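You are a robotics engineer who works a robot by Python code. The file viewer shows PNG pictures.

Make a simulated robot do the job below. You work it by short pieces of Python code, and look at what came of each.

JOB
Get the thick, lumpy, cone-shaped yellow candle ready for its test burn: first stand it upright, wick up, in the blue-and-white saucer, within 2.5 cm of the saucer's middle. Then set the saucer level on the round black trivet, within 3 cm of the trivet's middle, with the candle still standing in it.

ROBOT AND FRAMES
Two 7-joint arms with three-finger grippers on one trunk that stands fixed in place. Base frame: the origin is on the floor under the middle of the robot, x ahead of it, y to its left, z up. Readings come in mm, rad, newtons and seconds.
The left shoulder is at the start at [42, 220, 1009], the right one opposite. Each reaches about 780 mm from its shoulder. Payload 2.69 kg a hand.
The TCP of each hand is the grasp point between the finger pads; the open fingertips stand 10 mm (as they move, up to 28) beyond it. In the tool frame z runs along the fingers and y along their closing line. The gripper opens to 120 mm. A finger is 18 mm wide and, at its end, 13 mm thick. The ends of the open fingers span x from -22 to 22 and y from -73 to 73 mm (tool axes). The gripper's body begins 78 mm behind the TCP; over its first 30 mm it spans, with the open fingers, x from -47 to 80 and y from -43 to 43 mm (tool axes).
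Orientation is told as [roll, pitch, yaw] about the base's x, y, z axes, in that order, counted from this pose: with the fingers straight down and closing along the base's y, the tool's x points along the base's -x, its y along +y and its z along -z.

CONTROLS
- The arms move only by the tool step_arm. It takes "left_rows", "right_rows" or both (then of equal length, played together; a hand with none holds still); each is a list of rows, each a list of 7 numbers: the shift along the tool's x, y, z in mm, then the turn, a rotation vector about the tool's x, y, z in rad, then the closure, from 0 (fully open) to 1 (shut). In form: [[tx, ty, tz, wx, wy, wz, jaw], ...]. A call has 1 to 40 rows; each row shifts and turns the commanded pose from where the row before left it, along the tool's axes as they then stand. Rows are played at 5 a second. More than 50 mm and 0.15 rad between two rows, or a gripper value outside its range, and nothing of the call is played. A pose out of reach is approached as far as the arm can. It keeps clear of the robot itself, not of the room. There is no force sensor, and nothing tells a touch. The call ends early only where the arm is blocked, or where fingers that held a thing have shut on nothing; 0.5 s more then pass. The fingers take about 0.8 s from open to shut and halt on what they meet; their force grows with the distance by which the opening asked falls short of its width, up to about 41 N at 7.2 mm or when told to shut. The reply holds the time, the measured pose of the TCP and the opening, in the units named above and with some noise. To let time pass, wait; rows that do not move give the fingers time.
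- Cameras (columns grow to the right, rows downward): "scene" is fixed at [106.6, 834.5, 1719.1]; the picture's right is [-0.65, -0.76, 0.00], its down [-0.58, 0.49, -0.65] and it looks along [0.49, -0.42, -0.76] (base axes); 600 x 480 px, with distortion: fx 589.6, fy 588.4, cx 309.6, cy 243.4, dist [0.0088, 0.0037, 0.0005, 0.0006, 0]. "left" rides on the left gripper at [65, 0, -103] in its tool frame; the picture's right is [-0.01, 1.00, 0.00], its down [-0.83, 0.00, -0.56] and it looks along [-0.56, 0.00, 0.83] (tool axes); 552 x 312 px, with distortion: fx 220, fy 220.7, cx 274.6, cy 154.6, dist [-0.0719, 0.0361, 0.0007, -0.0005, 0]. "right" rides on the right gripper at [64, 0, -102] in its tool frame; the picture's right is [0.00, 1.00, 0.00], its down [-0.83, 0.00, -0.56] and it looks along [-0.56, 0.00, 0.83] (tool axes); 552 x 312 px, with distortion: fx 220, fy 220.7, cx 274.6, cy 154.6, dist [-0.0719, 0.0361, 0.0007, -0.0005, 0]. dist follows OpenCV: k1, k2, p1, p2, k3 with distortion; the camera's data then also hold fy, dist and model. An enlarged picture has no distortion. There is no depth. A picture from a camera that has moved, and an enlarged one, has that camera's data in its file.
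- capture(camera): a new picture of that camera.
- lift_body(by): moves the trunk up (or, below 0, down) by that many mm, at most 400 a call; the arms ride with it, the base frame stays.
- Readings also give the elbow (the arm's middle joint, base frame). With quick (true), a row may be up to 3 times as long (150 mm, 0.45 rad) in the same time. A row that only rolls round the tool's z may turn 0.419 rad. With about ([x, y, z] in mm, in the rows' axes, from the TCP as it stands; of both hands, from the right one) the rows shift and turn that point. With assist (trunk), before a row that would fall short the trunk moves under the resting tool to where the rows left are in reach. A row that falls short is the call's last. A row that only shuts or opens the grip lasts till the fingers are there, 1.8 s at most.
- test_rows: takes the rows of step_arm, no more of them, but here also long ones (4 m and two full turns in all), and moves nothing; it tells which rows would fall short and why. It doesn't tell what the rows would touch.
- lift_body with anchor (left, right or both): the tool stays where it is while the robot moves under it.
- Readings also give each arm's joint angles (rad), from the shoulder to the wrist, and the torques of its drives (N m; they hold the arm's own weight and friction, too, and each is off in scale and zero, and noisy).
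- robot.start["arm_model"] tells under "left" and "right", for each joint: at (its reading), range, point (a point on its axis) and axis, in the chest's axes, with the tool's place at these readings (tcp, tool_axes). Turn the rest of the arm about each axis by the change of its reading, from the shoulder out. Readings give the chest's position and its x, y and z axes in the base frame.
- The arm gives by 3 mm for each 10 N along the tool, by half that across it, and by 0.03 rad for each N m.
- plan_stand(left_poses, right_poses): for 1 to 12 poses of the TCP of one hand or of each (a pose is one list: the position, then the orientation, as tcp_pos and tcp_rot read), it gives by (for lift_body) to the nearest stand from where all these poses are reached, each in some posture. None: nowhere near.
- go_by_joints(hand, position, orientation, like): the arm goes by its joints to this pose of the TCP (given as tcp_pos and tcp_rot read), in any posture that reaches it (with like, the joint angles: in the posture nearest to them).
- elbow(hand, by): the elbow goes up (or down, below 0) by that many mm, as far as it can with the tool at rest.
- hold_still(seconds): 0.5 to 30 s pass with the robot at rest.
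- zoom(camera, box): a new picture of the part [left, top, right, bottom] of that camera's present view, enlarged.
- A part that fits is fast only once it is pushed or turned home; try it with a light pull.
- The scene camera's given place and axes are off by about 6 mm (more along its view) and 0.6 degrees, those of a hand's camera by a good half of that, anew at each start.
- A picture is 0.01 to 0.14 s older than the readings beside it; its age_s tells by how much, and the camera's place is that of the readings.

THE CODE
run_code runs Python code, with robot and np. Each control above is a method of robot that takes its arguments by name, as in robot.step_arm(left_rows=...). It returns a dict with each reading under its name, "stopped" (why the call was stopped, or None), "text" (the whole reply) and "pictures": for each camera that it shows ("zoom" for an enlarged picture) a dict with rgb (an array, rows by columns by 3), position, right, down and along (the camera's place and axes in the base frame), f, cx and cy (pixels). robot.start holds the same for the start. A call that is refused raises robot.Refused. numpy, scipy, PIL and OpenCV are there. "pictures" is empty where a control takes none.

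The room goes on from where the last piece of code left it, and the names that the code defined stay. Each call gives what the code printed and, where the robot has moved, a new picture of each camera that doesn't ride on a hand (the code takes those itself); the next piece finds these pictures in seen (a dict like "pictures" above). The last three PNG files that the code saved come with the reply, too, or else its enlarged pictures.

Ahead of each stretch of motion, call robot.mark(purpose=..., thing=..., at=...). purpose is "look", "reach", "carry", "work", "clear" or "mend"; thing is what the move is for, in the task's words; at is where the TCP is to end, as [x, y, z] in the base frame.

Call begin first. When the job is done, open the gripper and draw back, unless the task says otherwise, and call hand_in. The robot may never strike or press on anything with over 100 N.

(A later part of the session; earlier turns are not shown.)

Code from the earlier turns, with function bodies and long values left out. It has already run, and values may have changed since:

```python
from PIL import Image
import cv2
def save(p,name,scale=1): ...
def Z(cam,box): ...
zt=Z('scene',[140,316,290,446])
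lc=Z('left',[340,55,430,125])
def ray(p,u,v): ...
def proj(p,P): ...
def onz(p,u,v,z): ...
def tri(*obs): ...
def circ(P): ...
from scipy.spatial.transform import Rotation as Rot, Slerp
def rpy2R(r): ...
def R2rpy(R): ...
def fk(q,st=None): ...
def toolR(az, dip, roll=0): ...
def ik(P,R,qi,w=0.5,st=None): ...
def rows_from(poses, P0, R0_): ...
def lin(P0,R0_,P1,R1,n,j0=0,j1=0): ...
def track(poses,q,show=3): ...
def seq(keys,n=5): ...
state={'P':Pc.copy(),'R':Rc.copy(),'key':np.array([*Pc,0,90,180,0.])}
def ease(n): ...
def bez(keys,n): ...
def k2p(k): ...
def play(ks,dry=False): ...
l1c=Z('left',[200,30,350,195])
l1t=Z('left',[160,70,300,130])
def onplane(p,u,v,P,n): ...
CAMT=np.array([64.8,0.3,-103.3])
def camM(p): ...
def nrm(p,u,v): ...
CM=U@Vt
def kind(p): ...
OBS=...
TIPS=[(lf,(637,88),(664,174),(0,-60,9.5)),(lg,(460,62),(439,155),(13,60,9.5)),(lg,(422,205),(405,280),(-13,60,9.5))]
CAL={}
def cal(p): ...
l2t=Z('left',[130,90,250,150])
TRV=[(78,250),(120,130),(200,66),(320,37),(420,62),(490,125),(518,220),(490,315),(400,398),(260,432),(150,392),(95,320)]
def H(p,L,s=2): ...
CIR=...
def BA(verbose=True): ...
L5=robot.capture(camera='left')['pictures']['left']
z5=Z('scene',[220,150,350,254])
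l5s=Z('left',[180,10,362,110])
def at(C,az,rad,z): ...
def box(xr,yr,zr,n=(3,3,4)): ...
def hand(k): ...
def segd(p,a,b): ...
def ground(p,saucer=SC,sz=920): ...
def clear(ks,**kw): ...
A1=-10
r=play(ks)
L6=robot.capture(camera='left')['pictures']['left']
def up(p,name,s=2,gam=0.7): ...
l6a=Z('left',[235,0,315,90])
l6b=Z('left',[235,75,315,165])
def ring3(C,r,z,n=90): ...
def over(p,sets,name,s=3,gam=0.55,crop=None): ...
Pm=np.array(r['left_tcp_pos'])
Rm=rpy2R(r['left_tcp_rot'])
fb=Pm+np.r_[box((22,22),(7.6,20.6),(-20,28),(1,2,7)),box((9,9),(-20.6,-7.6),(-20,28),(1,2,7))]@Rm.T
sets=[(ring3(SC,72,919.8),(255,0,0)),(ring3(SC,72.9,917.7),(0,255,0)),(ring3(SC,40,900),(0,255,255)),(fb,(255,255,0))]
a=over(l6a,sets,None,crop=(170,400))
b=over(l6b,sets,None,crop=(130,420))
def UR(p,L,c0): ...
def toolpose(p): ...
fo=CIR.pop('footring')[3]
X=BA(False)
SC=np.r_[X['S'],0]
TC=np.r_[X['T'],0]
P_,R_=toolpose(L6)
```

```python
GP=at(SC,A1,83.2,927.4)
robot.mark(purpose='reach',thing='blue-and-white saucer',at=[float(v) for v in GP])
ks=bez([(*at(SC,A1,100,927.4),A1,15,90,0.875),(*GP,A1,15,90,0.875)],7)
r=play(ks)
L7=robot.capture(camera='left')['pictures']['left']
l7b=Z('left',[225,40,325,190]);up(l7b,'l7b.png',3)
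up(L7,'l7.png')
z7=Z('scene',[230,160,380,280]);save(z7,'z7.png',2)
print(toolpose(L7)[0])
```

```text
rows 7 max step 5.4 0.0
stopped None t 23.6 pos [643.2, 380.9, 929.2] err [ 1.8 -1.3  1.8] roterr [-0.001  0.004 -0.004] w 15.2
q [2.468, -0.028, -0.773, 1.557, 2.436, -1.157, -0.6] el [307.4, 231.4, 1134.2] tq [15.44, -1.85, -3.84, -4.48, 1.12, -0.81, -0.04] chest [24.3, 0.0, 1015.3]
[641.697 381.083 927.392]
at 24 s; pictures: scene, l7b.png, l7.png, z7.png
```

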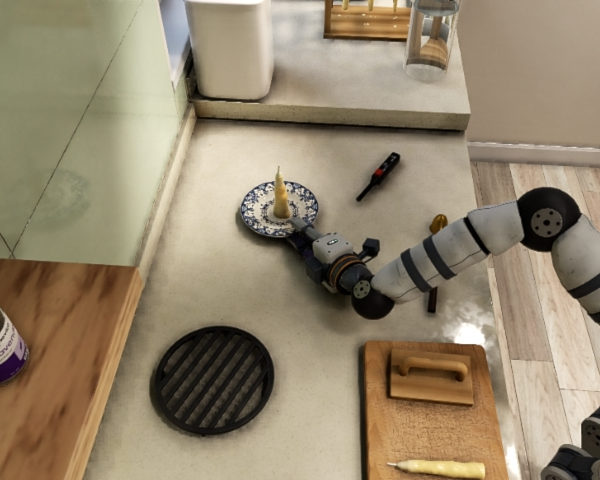

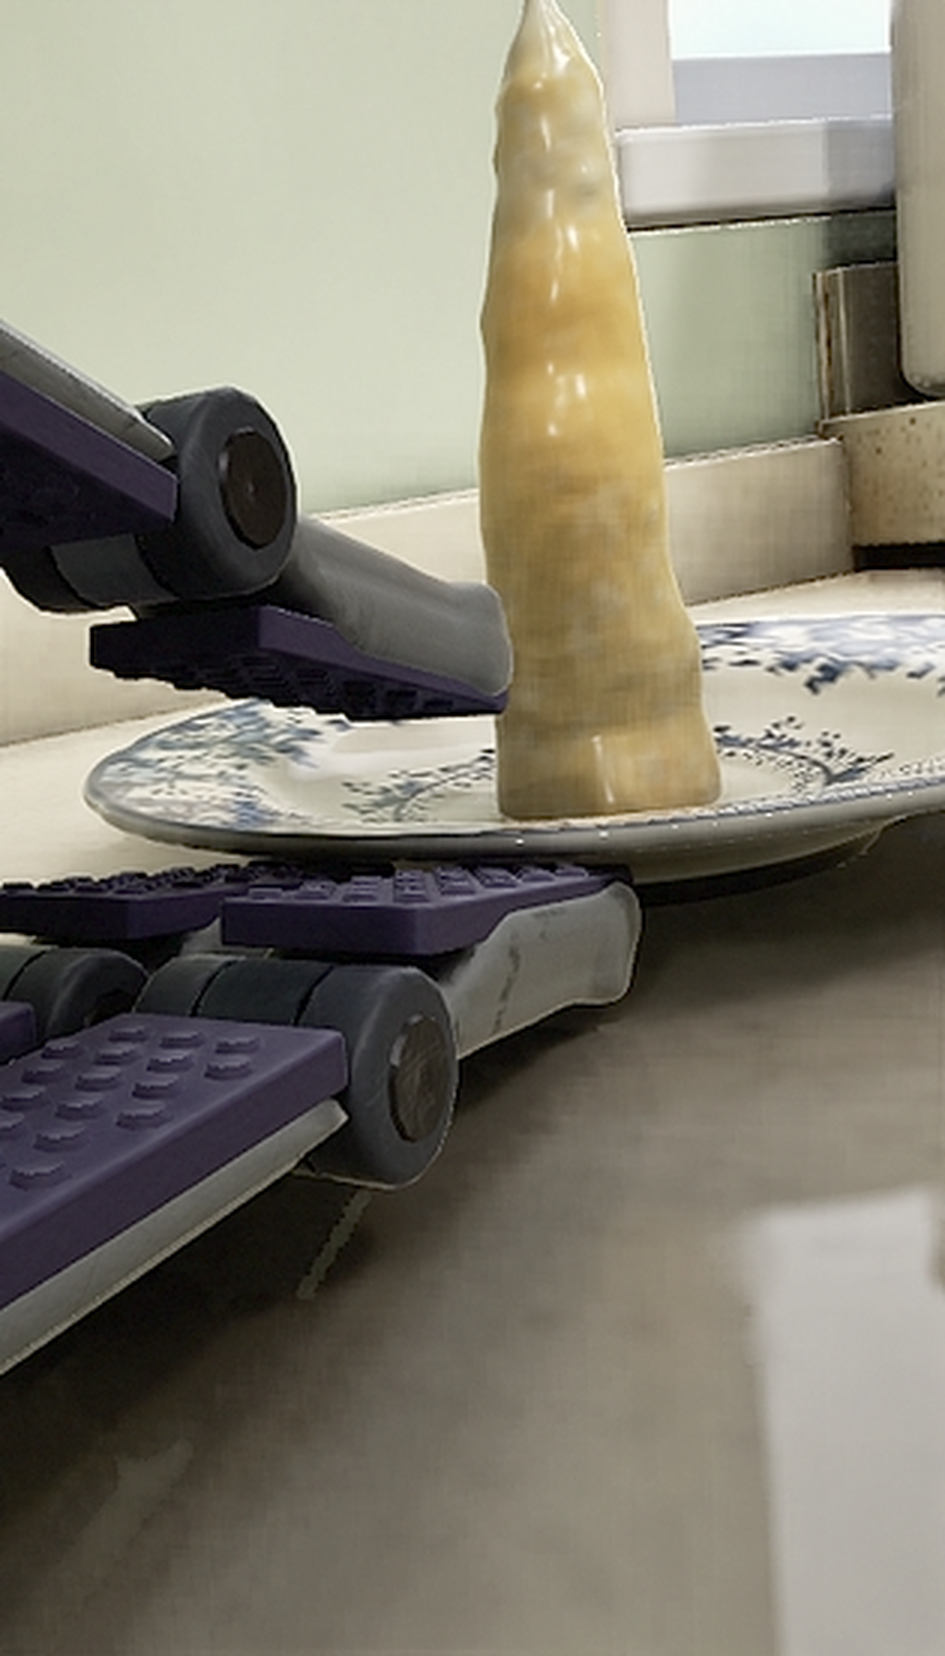

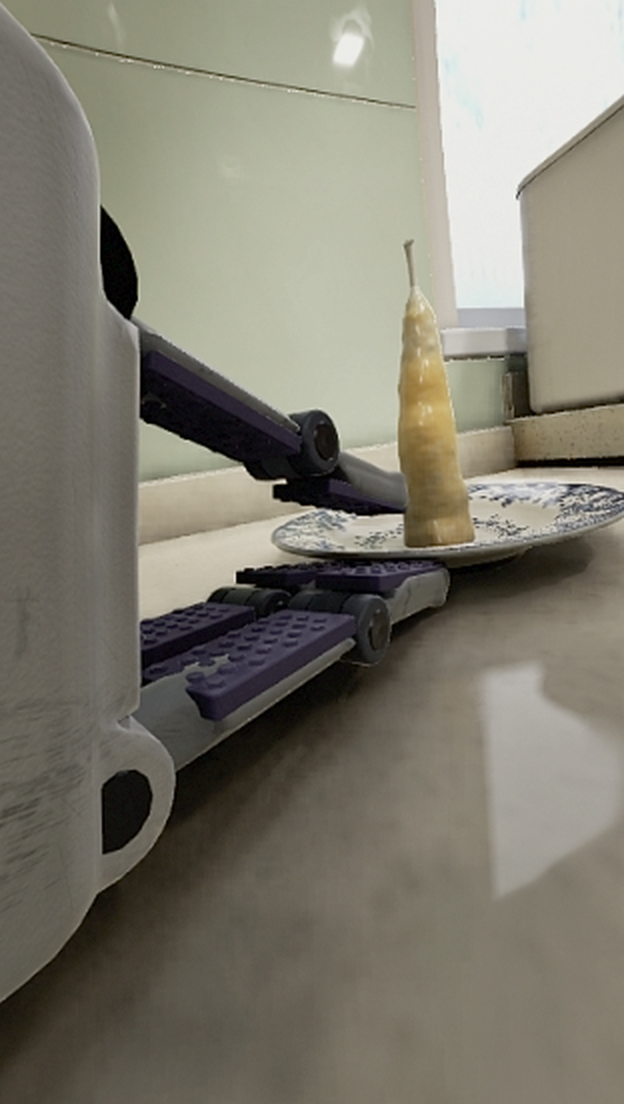

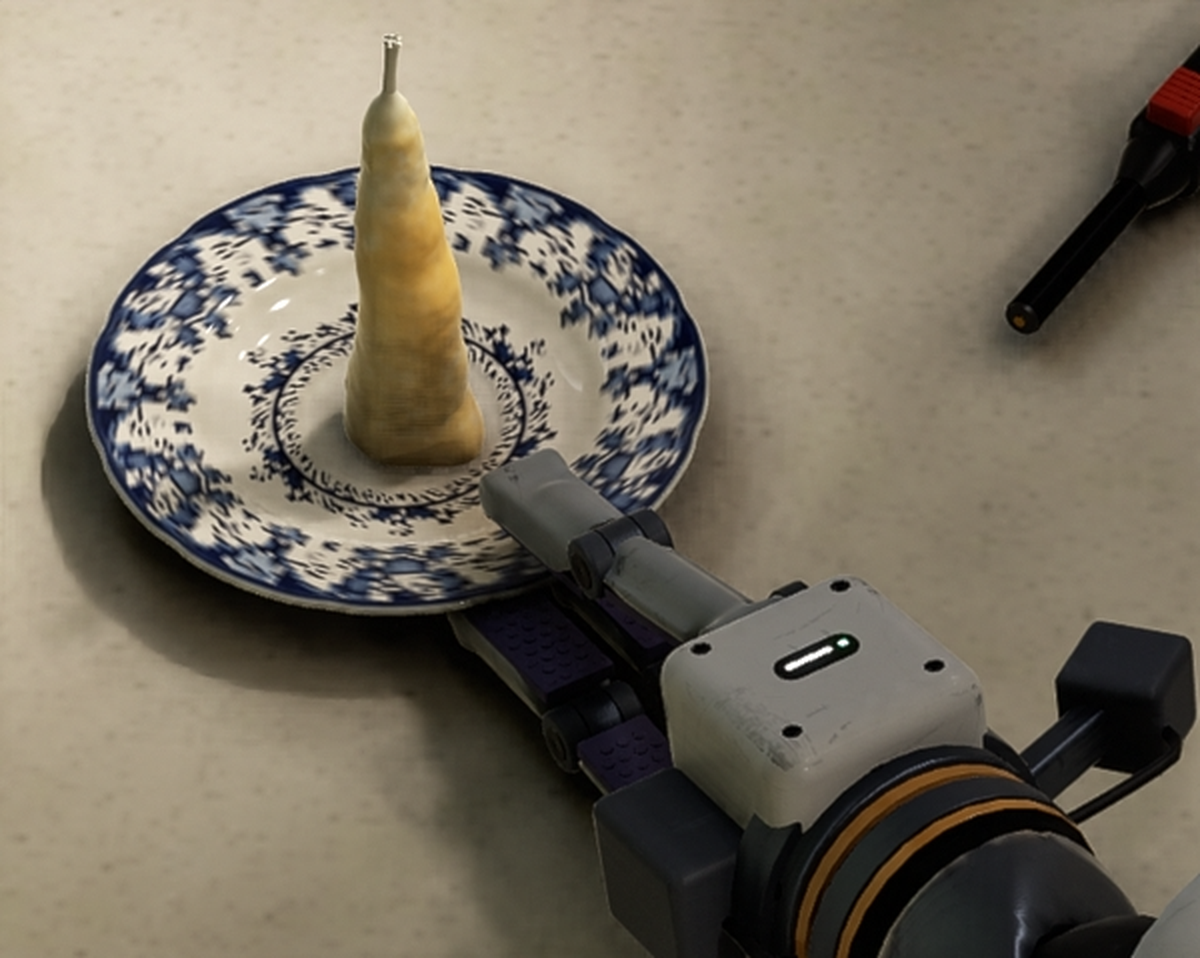

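```python
r=play([np.r_[state['key'][:6],1.0]])
L8=robot.capture(camera='left')['pictures']['left']
l8b=Z('left',[225,40,325,190]);up(l8b,'l8b.png',3)
up(L8,'l8.png')
z8=Z('scene',[230,160,380,280]);save(z8,'z8.png',2)
print(toolpose(L8)[0])
```

```text
rows 1 max step 0.0 0.0
stopped None t 24.4 pos [643.2, 381.0, 928.9] err [ 1.8 -1.2  1.5] roterr [-0.002  0.004 -0.001] w 3.3
q [2.468, -0.028, -0.773, 1.557, 2.436, -1.157, -0.6] el [307.4, 231.4, 1134.2] tq [15.74, -1.8, -4.09, -5.08, 1.19, -0.91, -0.04] chest [24.3, 0.0, 1015.3]
[641.661 381.141 927.044]
at 24 s; pictures: scene, l8b.png, l8.png, z8.png
```

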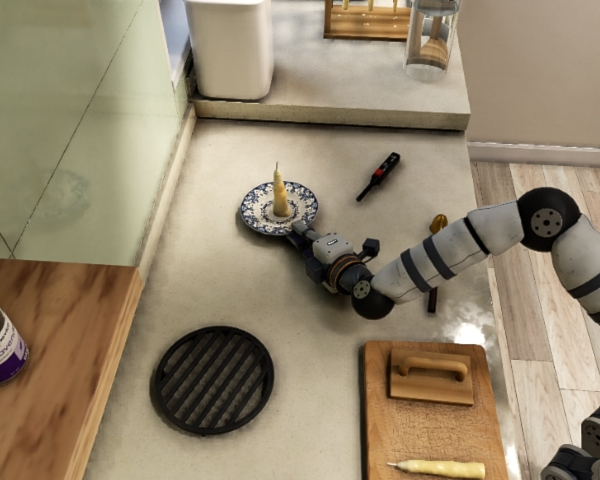

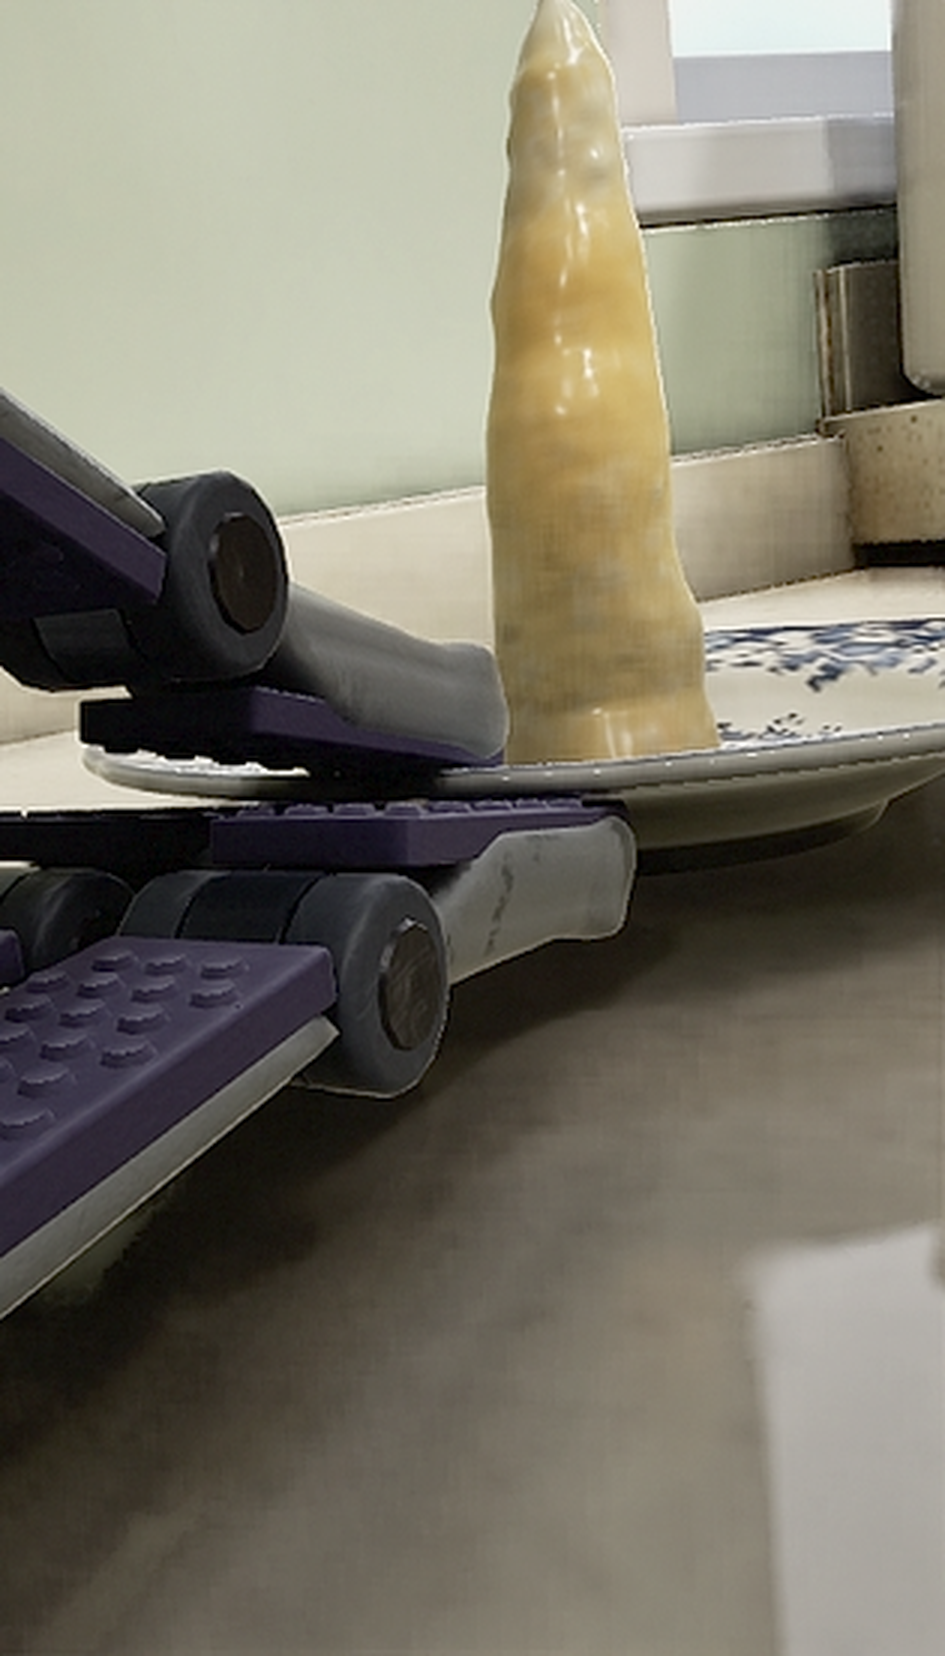

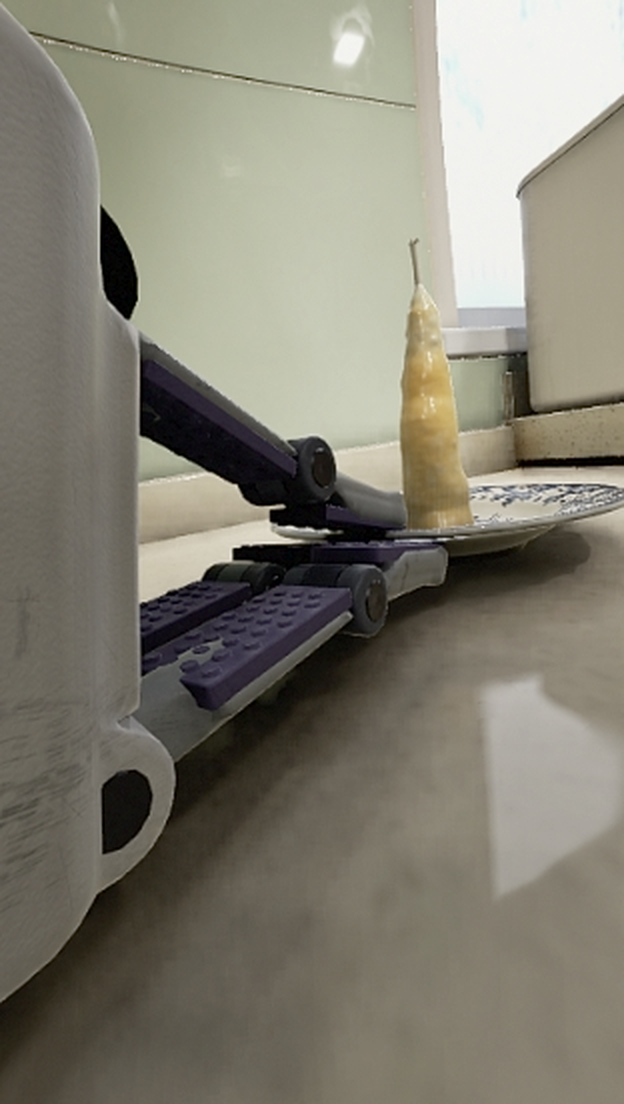

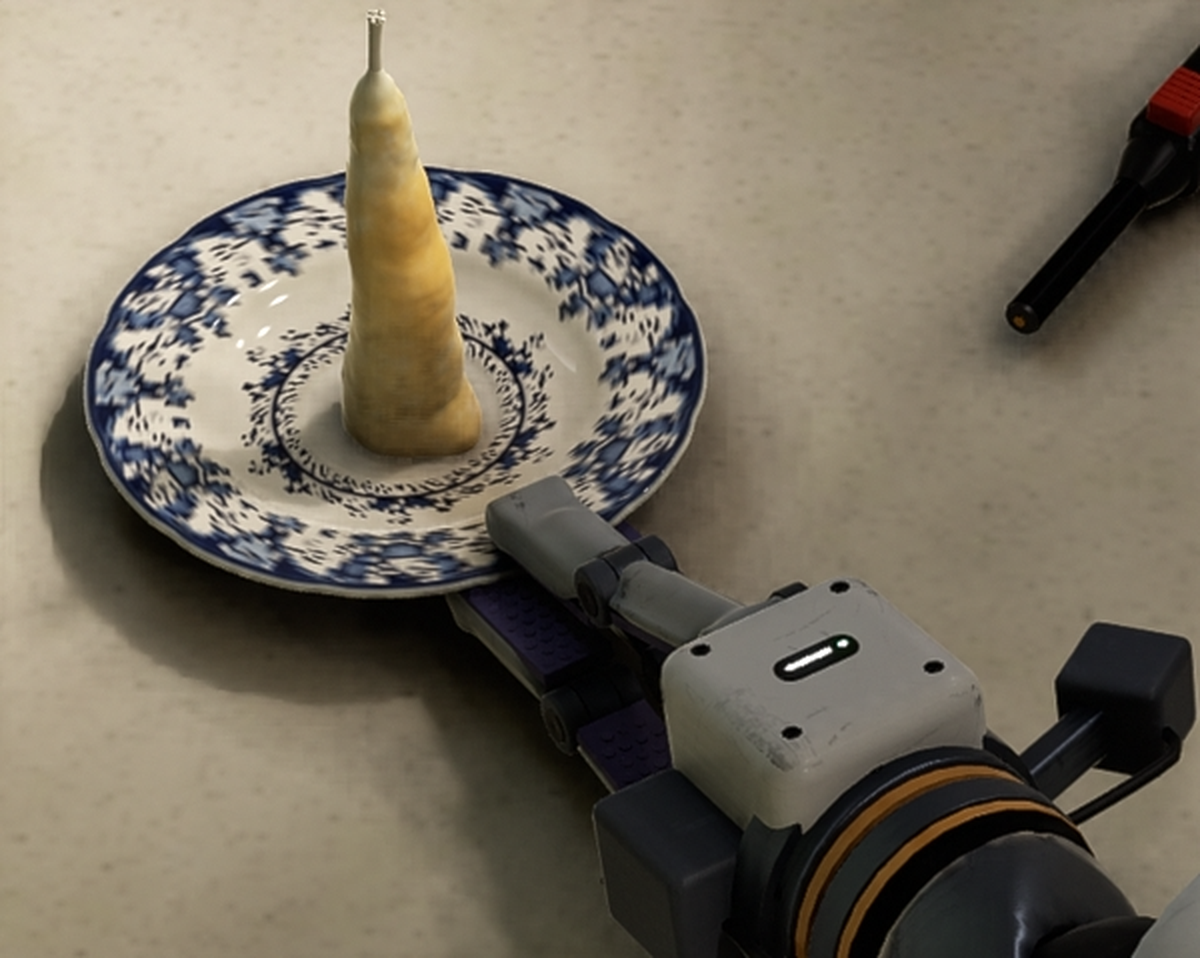

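```python
A2=28
robot.mark(purpose='carry',thing='blue-and-white saucer with the candle',at=[float(v) for v in at(TC,A2,83,939)])
r=play(bez([(*at(SC,A1,83.2,940),A1,11.5,90,1)],6))
L9=robot.capture(camera='left')['pictures']['left']
l9b=Z('left',[225,40,325,190]);up(l9b,'l9b.png',3)
up(L9,'l9.png')
z9=Z('scene',[230,150,380,270]);save(z9,'z9.png',2)
print(toolpose(L9)[0])
```

```text
rows 6 max step 2.9 0.014
stopped None t 26.0 pos [641.4, 380.9, 941.9] err [ 0.  -1.3  1.9] roterr [ 0.002 -0.    -0.002] w 3.3
q [2.473, -0.031, -0.777, 1.574, 2.496, -1.204, -0.632] el [306.8, 231.4, 1134.1] tq [16.21, -2.72, -4.09, -4.98, 1.55, -1.24, -0.07] chest [23.7, -0.6, 1016.8]
[641.942 380.914 941.373]
at 26 s; pictures: scene, l9b.png, l9.png, z9.png
```

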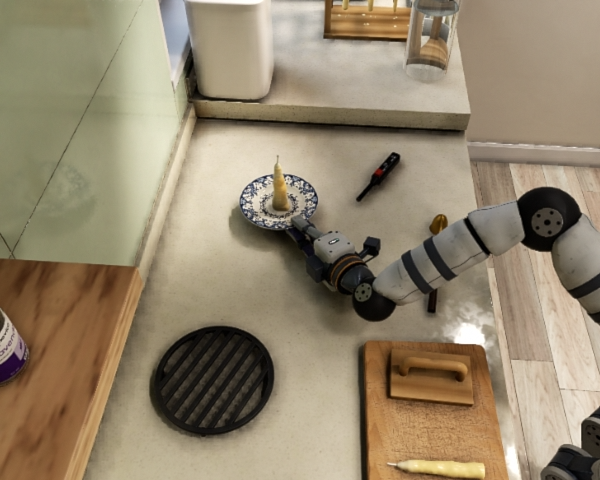

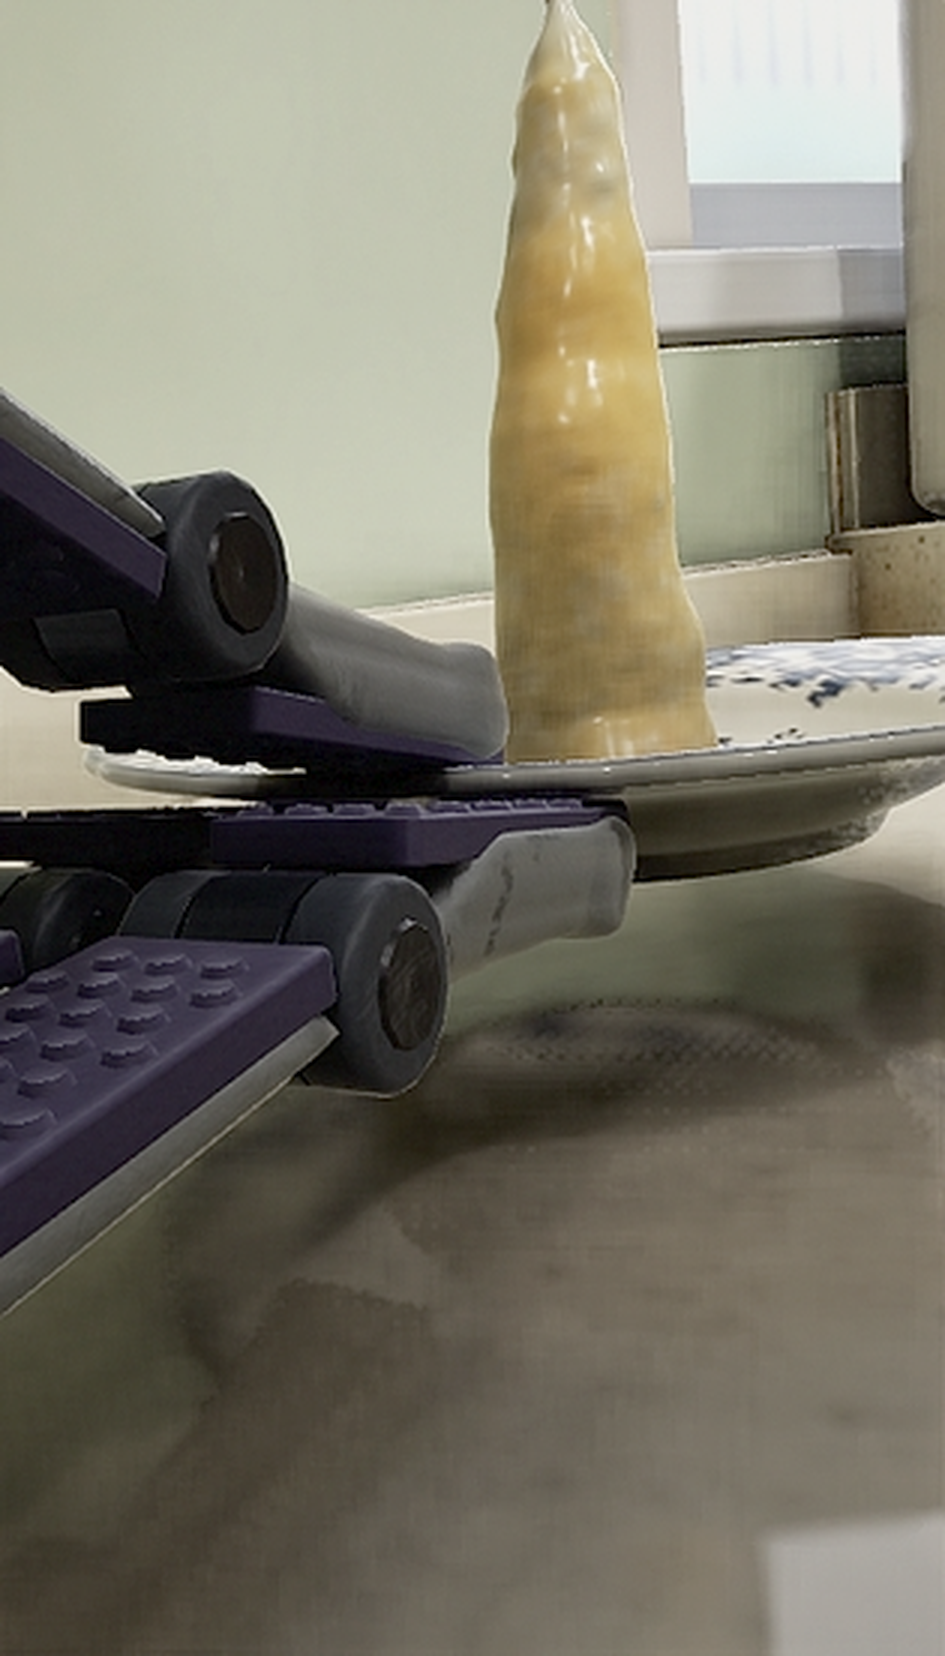

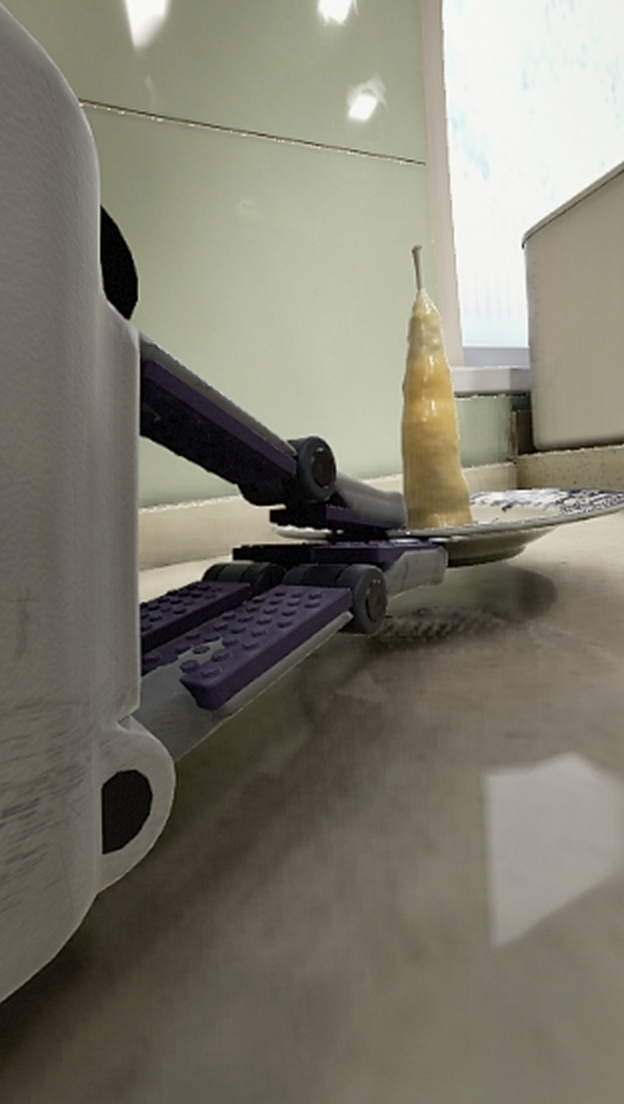

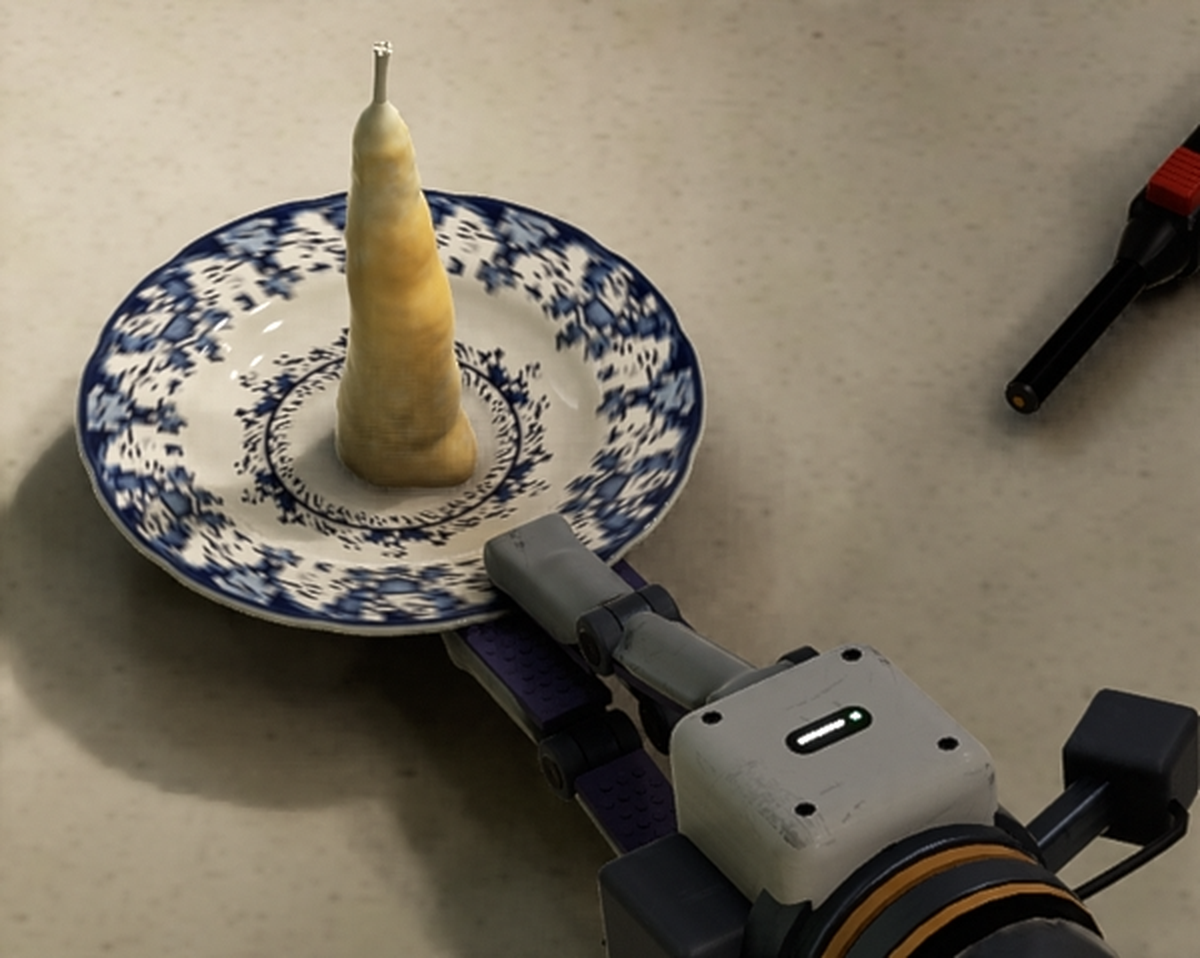

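```python
def cyl(p,u,v,C,rad,far):
    o,d=ray(cal(p),u,v);a=d[:2]@d[:2];b=(o[:2]-C[:2])@d[:2];c=((o[:2]-C[:2])**2).sum()-rad**2
    t=(-b+(1 if far else -1)*np.sqrt(b*b-a*c))/a;return (o+d*t).round(1)
print('far',[cyl(l2t,u/2,v/2,TC,87,1)[2] for u,v in [(400,485),(600,491),(800,491)]],[cyl(l1t,u/2,v/2,TC,87,1)[2] for u,v in [(480,475),(620,478),(780,470)]])
print('near inner',[cyl(l2t,u/2,v/2,TC,81.5,0)[2] for u,v in [(400,351),(600,331),(800,326)]],[cyl(l1t,u/2,v/2,TC,81.5,0)[2] for u,v in [(330,298),(480,294),(650,305)]])
print('near under',[cyl(l2t,u/2,v/2,TC,88,0)[2] for u,v in [(400,275),(700,254),(850,254)]])
print('outer',circ([onz(cal(zt),*q,917) for q in TRV]),TC)
ks=bez([(*at(SC,A1,84,1010),A1,11,90,1),(575,490,1025,6,11,90,1),(*at(TC,A2,83,1025),A2-3,11,90,1),(*at(TC,A2,83,953),A2,11,90,1)],28)
clear(ks,saucer=None);play(ks,dry=True)
Cs=np.array([k2p(k)[0]+83*np.array([np.cos(np.radians(k[3])),np.sin(np.radians(k[3])),0]) for k in [state['key']]*2+ks+[ks[-1]]])
print('max horiz acc',np.linalg.norm(np.diff(Cs,2,axis=0)[:,:2],axis=1).max()/0.04)
q=track([k2p(k) for k in ks],np.array(r['left_joint angles']),4)
```

```text
far [np.float64(918.1), np.float64(917.5), np.float64(917.7)] [np.float64(918.0), np.float64(918.0), np.float64(918.8)]
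near inner [np.float64(918.5), np.float64(918.3), np.float64(918.5)] [np.float64(918.8), np.float64(918.6), np.float64(918.3)]
near under [np.float64(911.9), np.float64(911.8), np.float64(911.9)]
outer (array([515.4, 662.9]), np.float64(88.8), array([ 0.1,  1.5,  0.4, -0.3, -1. , -0.6,  0.6,  1. , -0.2,  0.2, -0.4,
       -1.3])) [513.676 663.277   0.   ]
[641.28 382.32 943.12  -9.99  11.48  90.     1.  ] {'fing': 24.8, 'body': 16.5, 'cam': 50.5, 'wrist': 28.8}
[640.99 382.72 947.39  -9.93  11.45  90.     1.  ] {'fing': 29.1, 'body': 20.7, 'cam': 54.7, 'wrist': 33.0}
[640.33 383.69 952.65  -9.79  11.41  90.     1.  ] {'fing': 34.4, 'body': 25.9, 'cam': 59.9, 'wrist': 38.2}
[639.07 385.56 958.71  -9.51  11.37  90.     1.  ] {'fing': 40.4, 'body': 31.9, 'cam': 65.9, 'wrist': 44.1}
[636.99 388.66 965.31  -9.05  11.32  90.     1.  ] {'fing': 47.1, 'body': 38.5, 'cam': 72.4, 'wrist': 50.6}
[633.84 393.3  972.22  -8.37  11.28  90.     1.  ] {'fing': 54.0, 'body': 45.3, 'cam': 79.2, 'wrist': 57.4}
[629.37 399.75 979.19  -7.42  11.23  90.     1.  ] {'fing': 61.0, 'body': 52.2, 'cam': 86.1, 'wrist': 64.3}
[623.38 408.23 985.95  -6.17  11.19  90.     1.  ] {'fing': 67.8, 'body': 58.9, 'cam': 92.8, 'wrist': 65.3}
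[615.72 418.83 992.3   -4.61  11.15  90.     1.  ] {'fing': 74.1, 'body': 65.2, 'cam': 99.1, 'wrist': 71.5}
[606.31 431.53 998.01  -2.74  11.12  90.     1.  ] {'fing': 79.9, 'body': 70.9, 'cam': 104.8, 'wrist': 77.0}
[ 595.19  446.16 1002.92   -0.59   11.09   90.      1.  ] {'fing': 84.8, 'body': 75.7, 'cam': 109.6, 'wrist': 39.8}
[ 582.49  462.46 1006.87    1.81   11.07   90.      1.  ] {'fing': 88.7, 'body': 79.6, 'cam': 113.5, 'wrist': 43.6}
[ 568.47  480.01 1009.74    4.41   11.05   90.      1.  ] {'fing': 91.6, 'body': 82.5, 'cam': 116.4, 'wrist': 43.8}
[ 553.48  498.33 1011.44    7.12   11.03   90.      1.  ] {'fing': 93.3, 'body': 84.2, 'cam': 118.0, 'wrist': 45.4}
[ 537.96  516.85 1011.92    9.89   11.02   90.      1.  ] {'fing': 93.8, 'body': 84.6, 'cam': 118.5, 'wrist': 42.1}
[ 522.4   535.   1011.15   12.62   11.01   90.      1.  ] {'fing': 93.0, 'body': 83.8, 'cam': 106.8, 'wrist': 50.2}
[ 507.33  552.22 1009.17   15.24   11.01   90.      1.  ] {'fing': 73.1, 'body': 81.9, 'cam': 102.8, 'wrist': 61.6}
[ 493.22  568.02 1006.02   17.68   11.     90.      1.  ] {'fing': 69.9, 'body': 78.7, 'cam': 97.6, 'wrist': 76.7}
[ 480.51  582.   1001.81   19.89   11.     90.      1.  ] {'fing': 65.7, 'body': 74.5, 'cam': 93.4, 'wrist': 72.5}
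[469.5  593.91 996.7   21.83  11.    90.     1.  ] {'fing': 60.6, 'body': 69.4, 'cam': 90.3, 'wrist': 67.4}
[460.39 603.6  990.88  23.46  11.    90.     1.  ] {'fing': 54.8, 'body': 63.6, 'cam': 84.5, 'wrist': 61.6}
[453.24 611.11 984.61  24.8   11.    90.     1.  ] {'fing': 48.5, 'body': 57.3, 'cam': 78.2, 'wrist': 55.3}
[447.97 616.58 978.14  25.85  11.    90.     1.  ] {'fing': 42.0, 'body': 50.8, 'cam': 71.7, 'wrist': 44.0}
[444.37 620.28 971.77  26.65  11.    90.     1.  ] {'fing': 35.7, 'body': 44.4, 'cam': 65.4, 'wrist': 37.7}
[442.15 622.54 965.81  27.21  11.    90.     1.  ] {'fing': 29.7, 'body': 38.5, 'cam': 59.4, 'wrist': 27.9}
[440.97 623.73 960.53  27.6   11.    90.     1.  ] {'fing': 24.4, 'body': 33.2, 'cam': 54.1, 'wrist': 22.6}
[440.49 624.21 956.2   27.85  11.    90.     1.  ] {'fing': 20.1, 'body': 28.9, 'cam': 49.8, 'wrist': 18.3}
[440.39 624.31 953.    28.    11.    90.     1.  ] {'fing': 16.9, 'body': 25.7, 'cam': 46.6, 'wrist': 15.1}
rows 28 max step 24.2 0.048
every row is in reach
max horiz acc 83.37852990528697
3 [ 2.51 -0.03 -0.8   1.58  2.47 -1.2  -0.6 ] 0.0 el [ 300.  230. 1146.] wr [ 426.  421. 1002.]
7 [ 2.58 -0.03 -0.84  1.64  2.44 -1.18 -0.57] 0.0 el [ 289.  230. 1165.] wr [ 408.  431. 1029.]
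11 [ 2.66 -0.01 -0.93  1.75  2.43 -1.18 -0.57] 0.0 el [ 275.  240. 1184.] wr [ 366.  456. 1049.]
15 [ 2.7   0.06 -1.03  1.85  2.45 -1.19 -0.6 ] 0.0 el [ 264.  262. 1195.] wr [ 311.  488. 1053.]
19 [ 2.69  0.16 -1.11  1.9   2.51 -1.2  -0.64] 0.0 el [ 260.  290. 1191.] wr [ 269.  513. 1039.]
23 [ 2.65  0.22 -1.11  1.92  2.58 -1.22 -0.69] 0.0 el [ 263.  309. 1178.] wr [ 251.  523. 1014.]
27 [ 2.61  0.25 -1.08  1.92  2.64 -1.24 -0.73] 0.0 el [ 268.  315. 1167.] wr [249. 523. 995.]
at 26 s; pictures: scene
```

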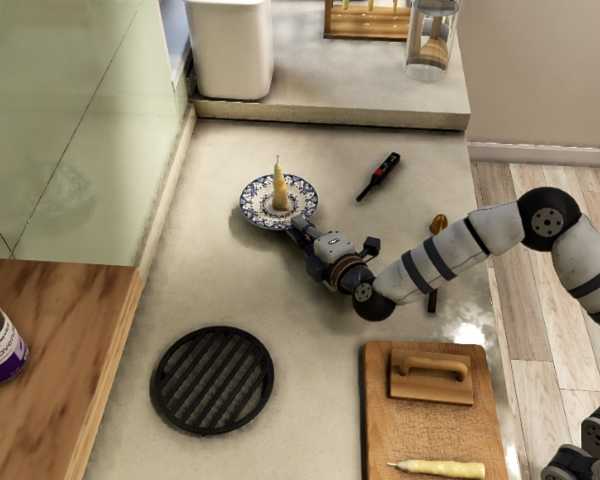

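```python
robot.mark(purpose='carry',thing='blue-and-white saucer with the candle',at=[float(v) for v in at(TC,A2,83,941)])
r=play(ks)
L10=robot.capture(camera='left')['pictures']['left']
l10b=Z('left',[235,0,345,215]);up(l10b,'l10b.png',3,0.55)
up(L10,'l10.png')
z10=Z('scene',[130,285,310,445]);save(z10,'z10.png',2)
print(toolpose(L10)[0])
```

```text
rows 28 max step 24.2 0.048
stopped None t 32.2 pos [441.6, 622.1, 953.6] err [ 1.2 -2.2  0.6] roterr [ 0.001  0.001 -0.   ] w 3.3
q [2.618, 0.243, -1.072, 1.929, 2.642, -1.229, -0.737] el [268.6, 315.7, 1168.0] tq [11.34, -6.43, -4.82, -4.92, 1.36, -1.45, -0.05] chest [22.8, 0.6, 1016.0]
[441.387 623.881 955.069]
at 32 s; pictures: scene, l10b.png, l10.png, z10.png
```

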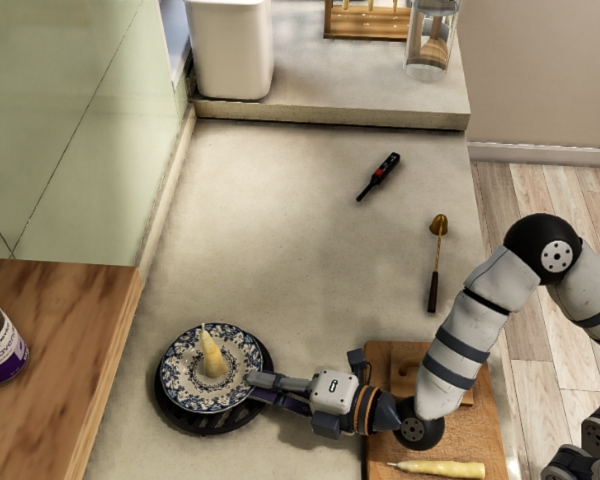

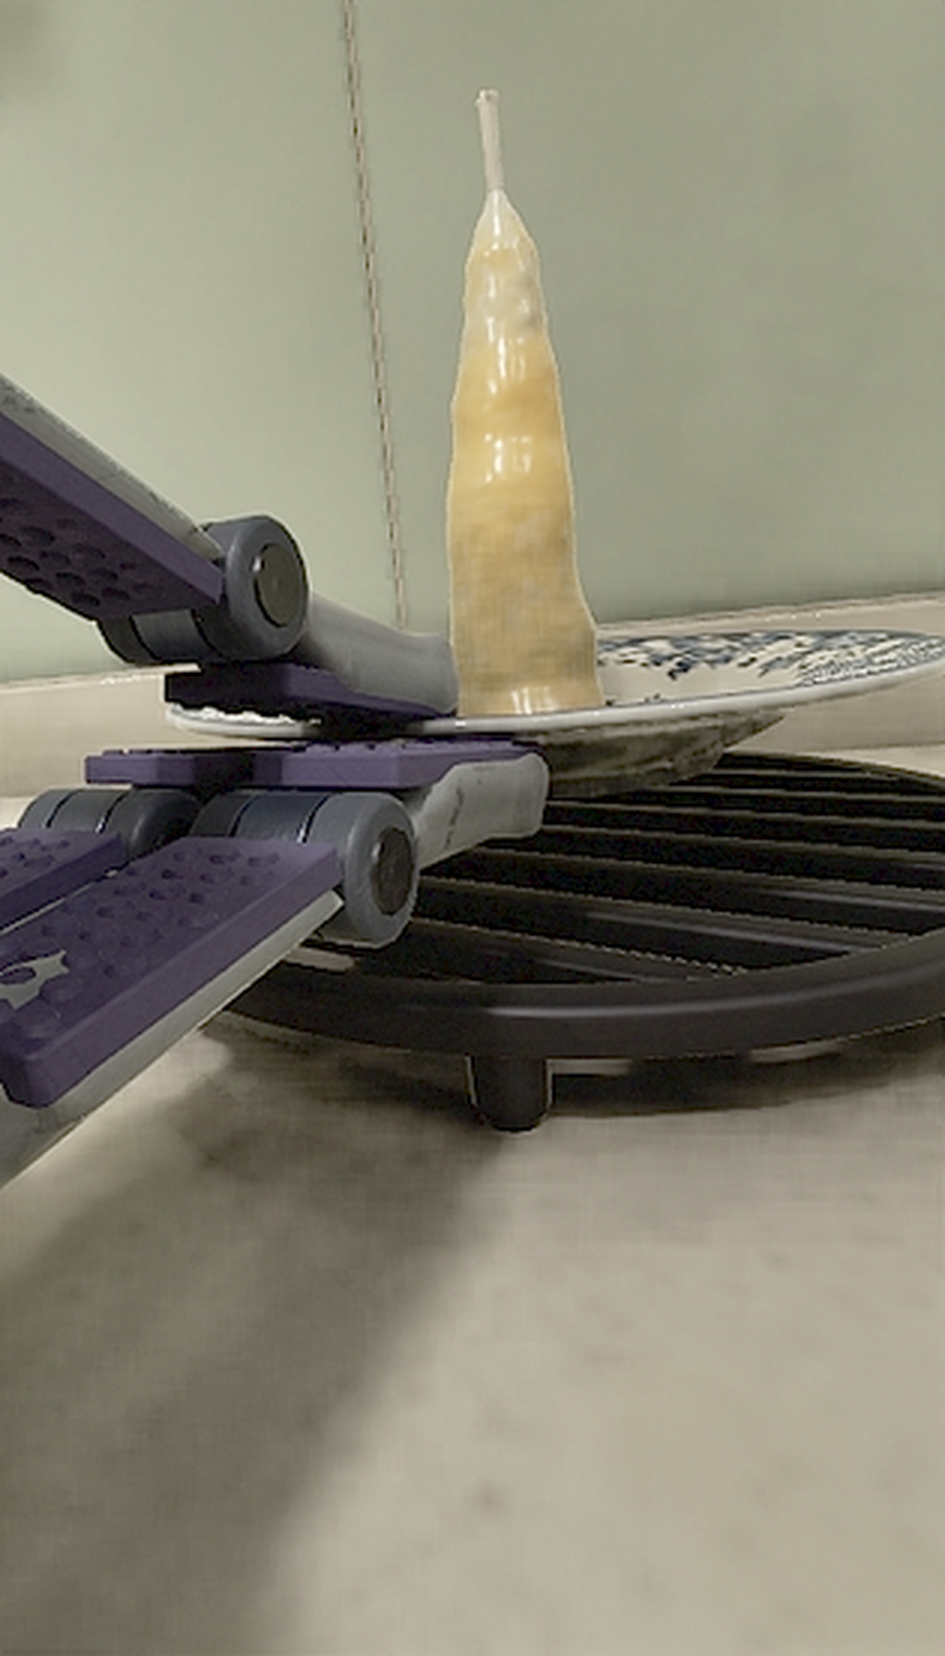

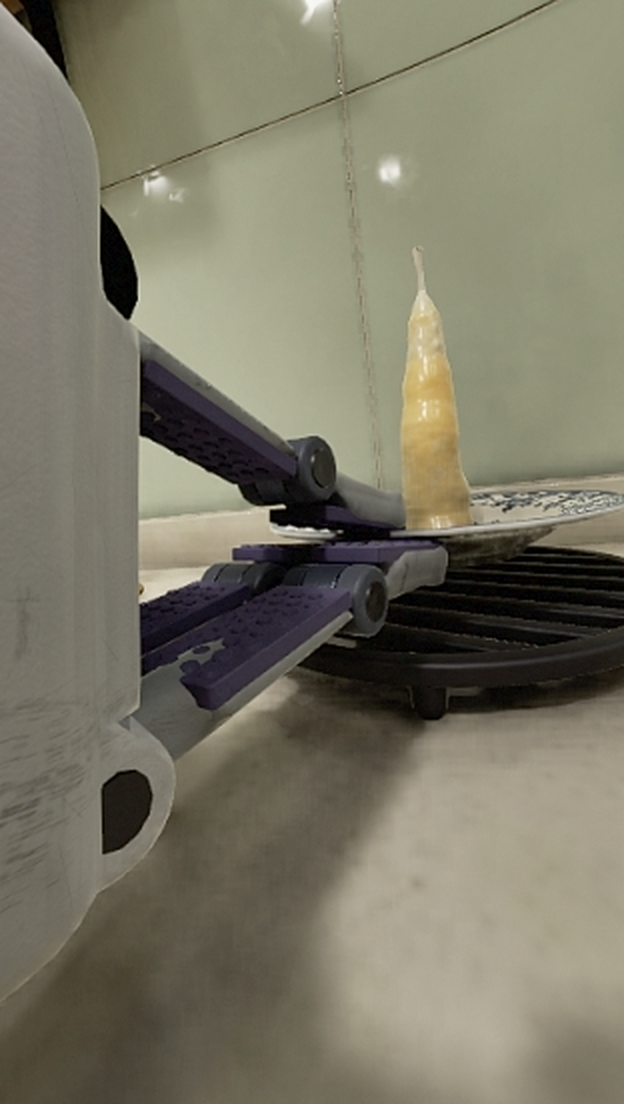

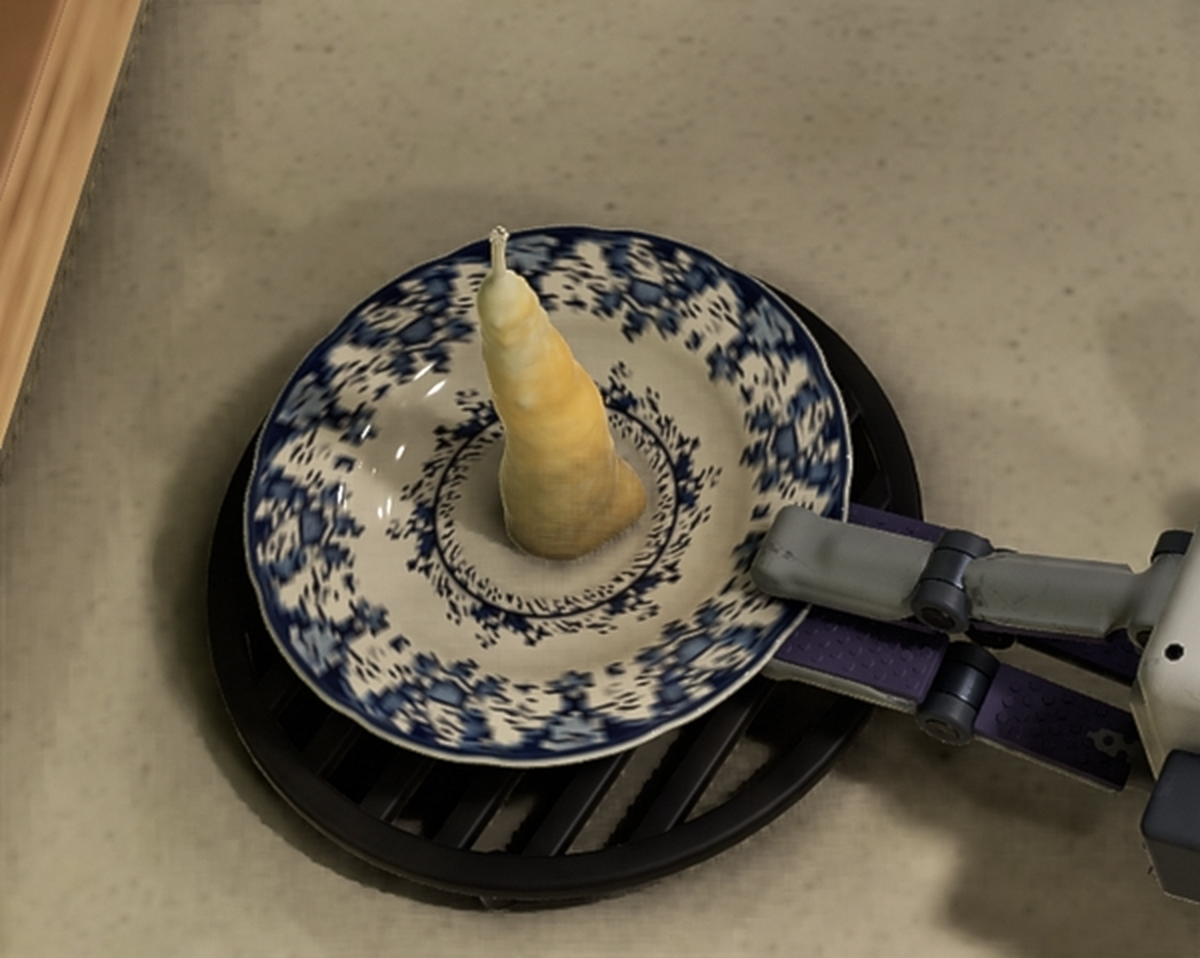

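```python
R10=[(248,520),(280,405),(380,290),(580,227),(700,250),(800,330),(847,450),(780,640),(660,730),(510,760),(370,728),(280,640)]
for z in (951,953,955): print(z,circ([onz(cal(z10),u/2,v/2,z) for u,v in R10])[:2])
print('trivet',circ([onz(cal(z10),u/2,v/2,916) for u,v in [(207,590),(230,730),(320,845),(490,898),(660,875),(800,800),(921,510),(890,395),(790,297),(235,470)]])[:2])
print('near inner',[cyl(p,u,v,TC,81.5,0)[2] for p,u,v in UR(l10b,[(400,984),(560,985),(740,975),(880,950)],0)])
print('under',[cyl(p,u,v,TC,88,0)[2] for p,u,v in UR(l10b,[(400,1050),(600,1059),(780,1046)],0)])
print('far',[cyl(p,u,v,TC,87,1)[2] for p,u,v in UR(l10b,[(760,752),(860,762)],0)])
print('saucer foot',[cyl(p,u,v,TC,37,0)[2] for p,u,v in UR(l10b,[(570,796),(640,791),(690,780)],0)])
```

```text
951 (array([515.4, 663.6]), np.float64(72.6))
953 (array([514.3, 664. ]), np.float64(72.5))
955 (array([513.2, 664.5]), np.float64(72.3))
trivet (array([514.6, 664.1]), np.float64(90.3))
near inner [np.float64(920.4), np.float64(920.9), np.float64(920.5), np.float64(920.2)]
under [np.float64(914.3), np.float64(914.2), np.float64(914.0)]
far [np.float64(921.2), np.float64(921.3)]
saucer foot [np.float64(935.0), np.float64(934.1), np.float64(933.8)]
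at 32 s; pictures: none, as the robot has not moved
```

```python
r=play(bez([(*at(TC,A2,83,943),A2,11.3,90,1),(*at(TC,A2,83,941),A2,13,90,1)],7))
L11=robot.capture(camera='left')['pictures']['left']
l11b=Z('left',[235,0,345,215]);up(l11b,'l11b.png',3,0.55)
z11=Z('scene',[130,285,310,445]);save(z11,'z11.png',2)
print(toolpose(L11)[0])
```

```text
rows 7 max step 2.8 0.008
stopped None t 33.8 pos [441.4, 622.7, 940.8] err [ 1.  -1.6 -0.2] roterr [ 0.001 -0.002  0.003] w 3.3
q [2.604, 0.25, -1.063, 1.922, 2.628, -1.21, -0.73] el [269.3, 318.0, 1163.5] tq [10.46, -5.86, -4.61, -3.79, 1.07, -0.9, -0.07] chest [22.7, 0.4, 1016.0]
[441.136 624.687 942.612]
at 34 s; pictures: scene, l11b.png, z11.png
```

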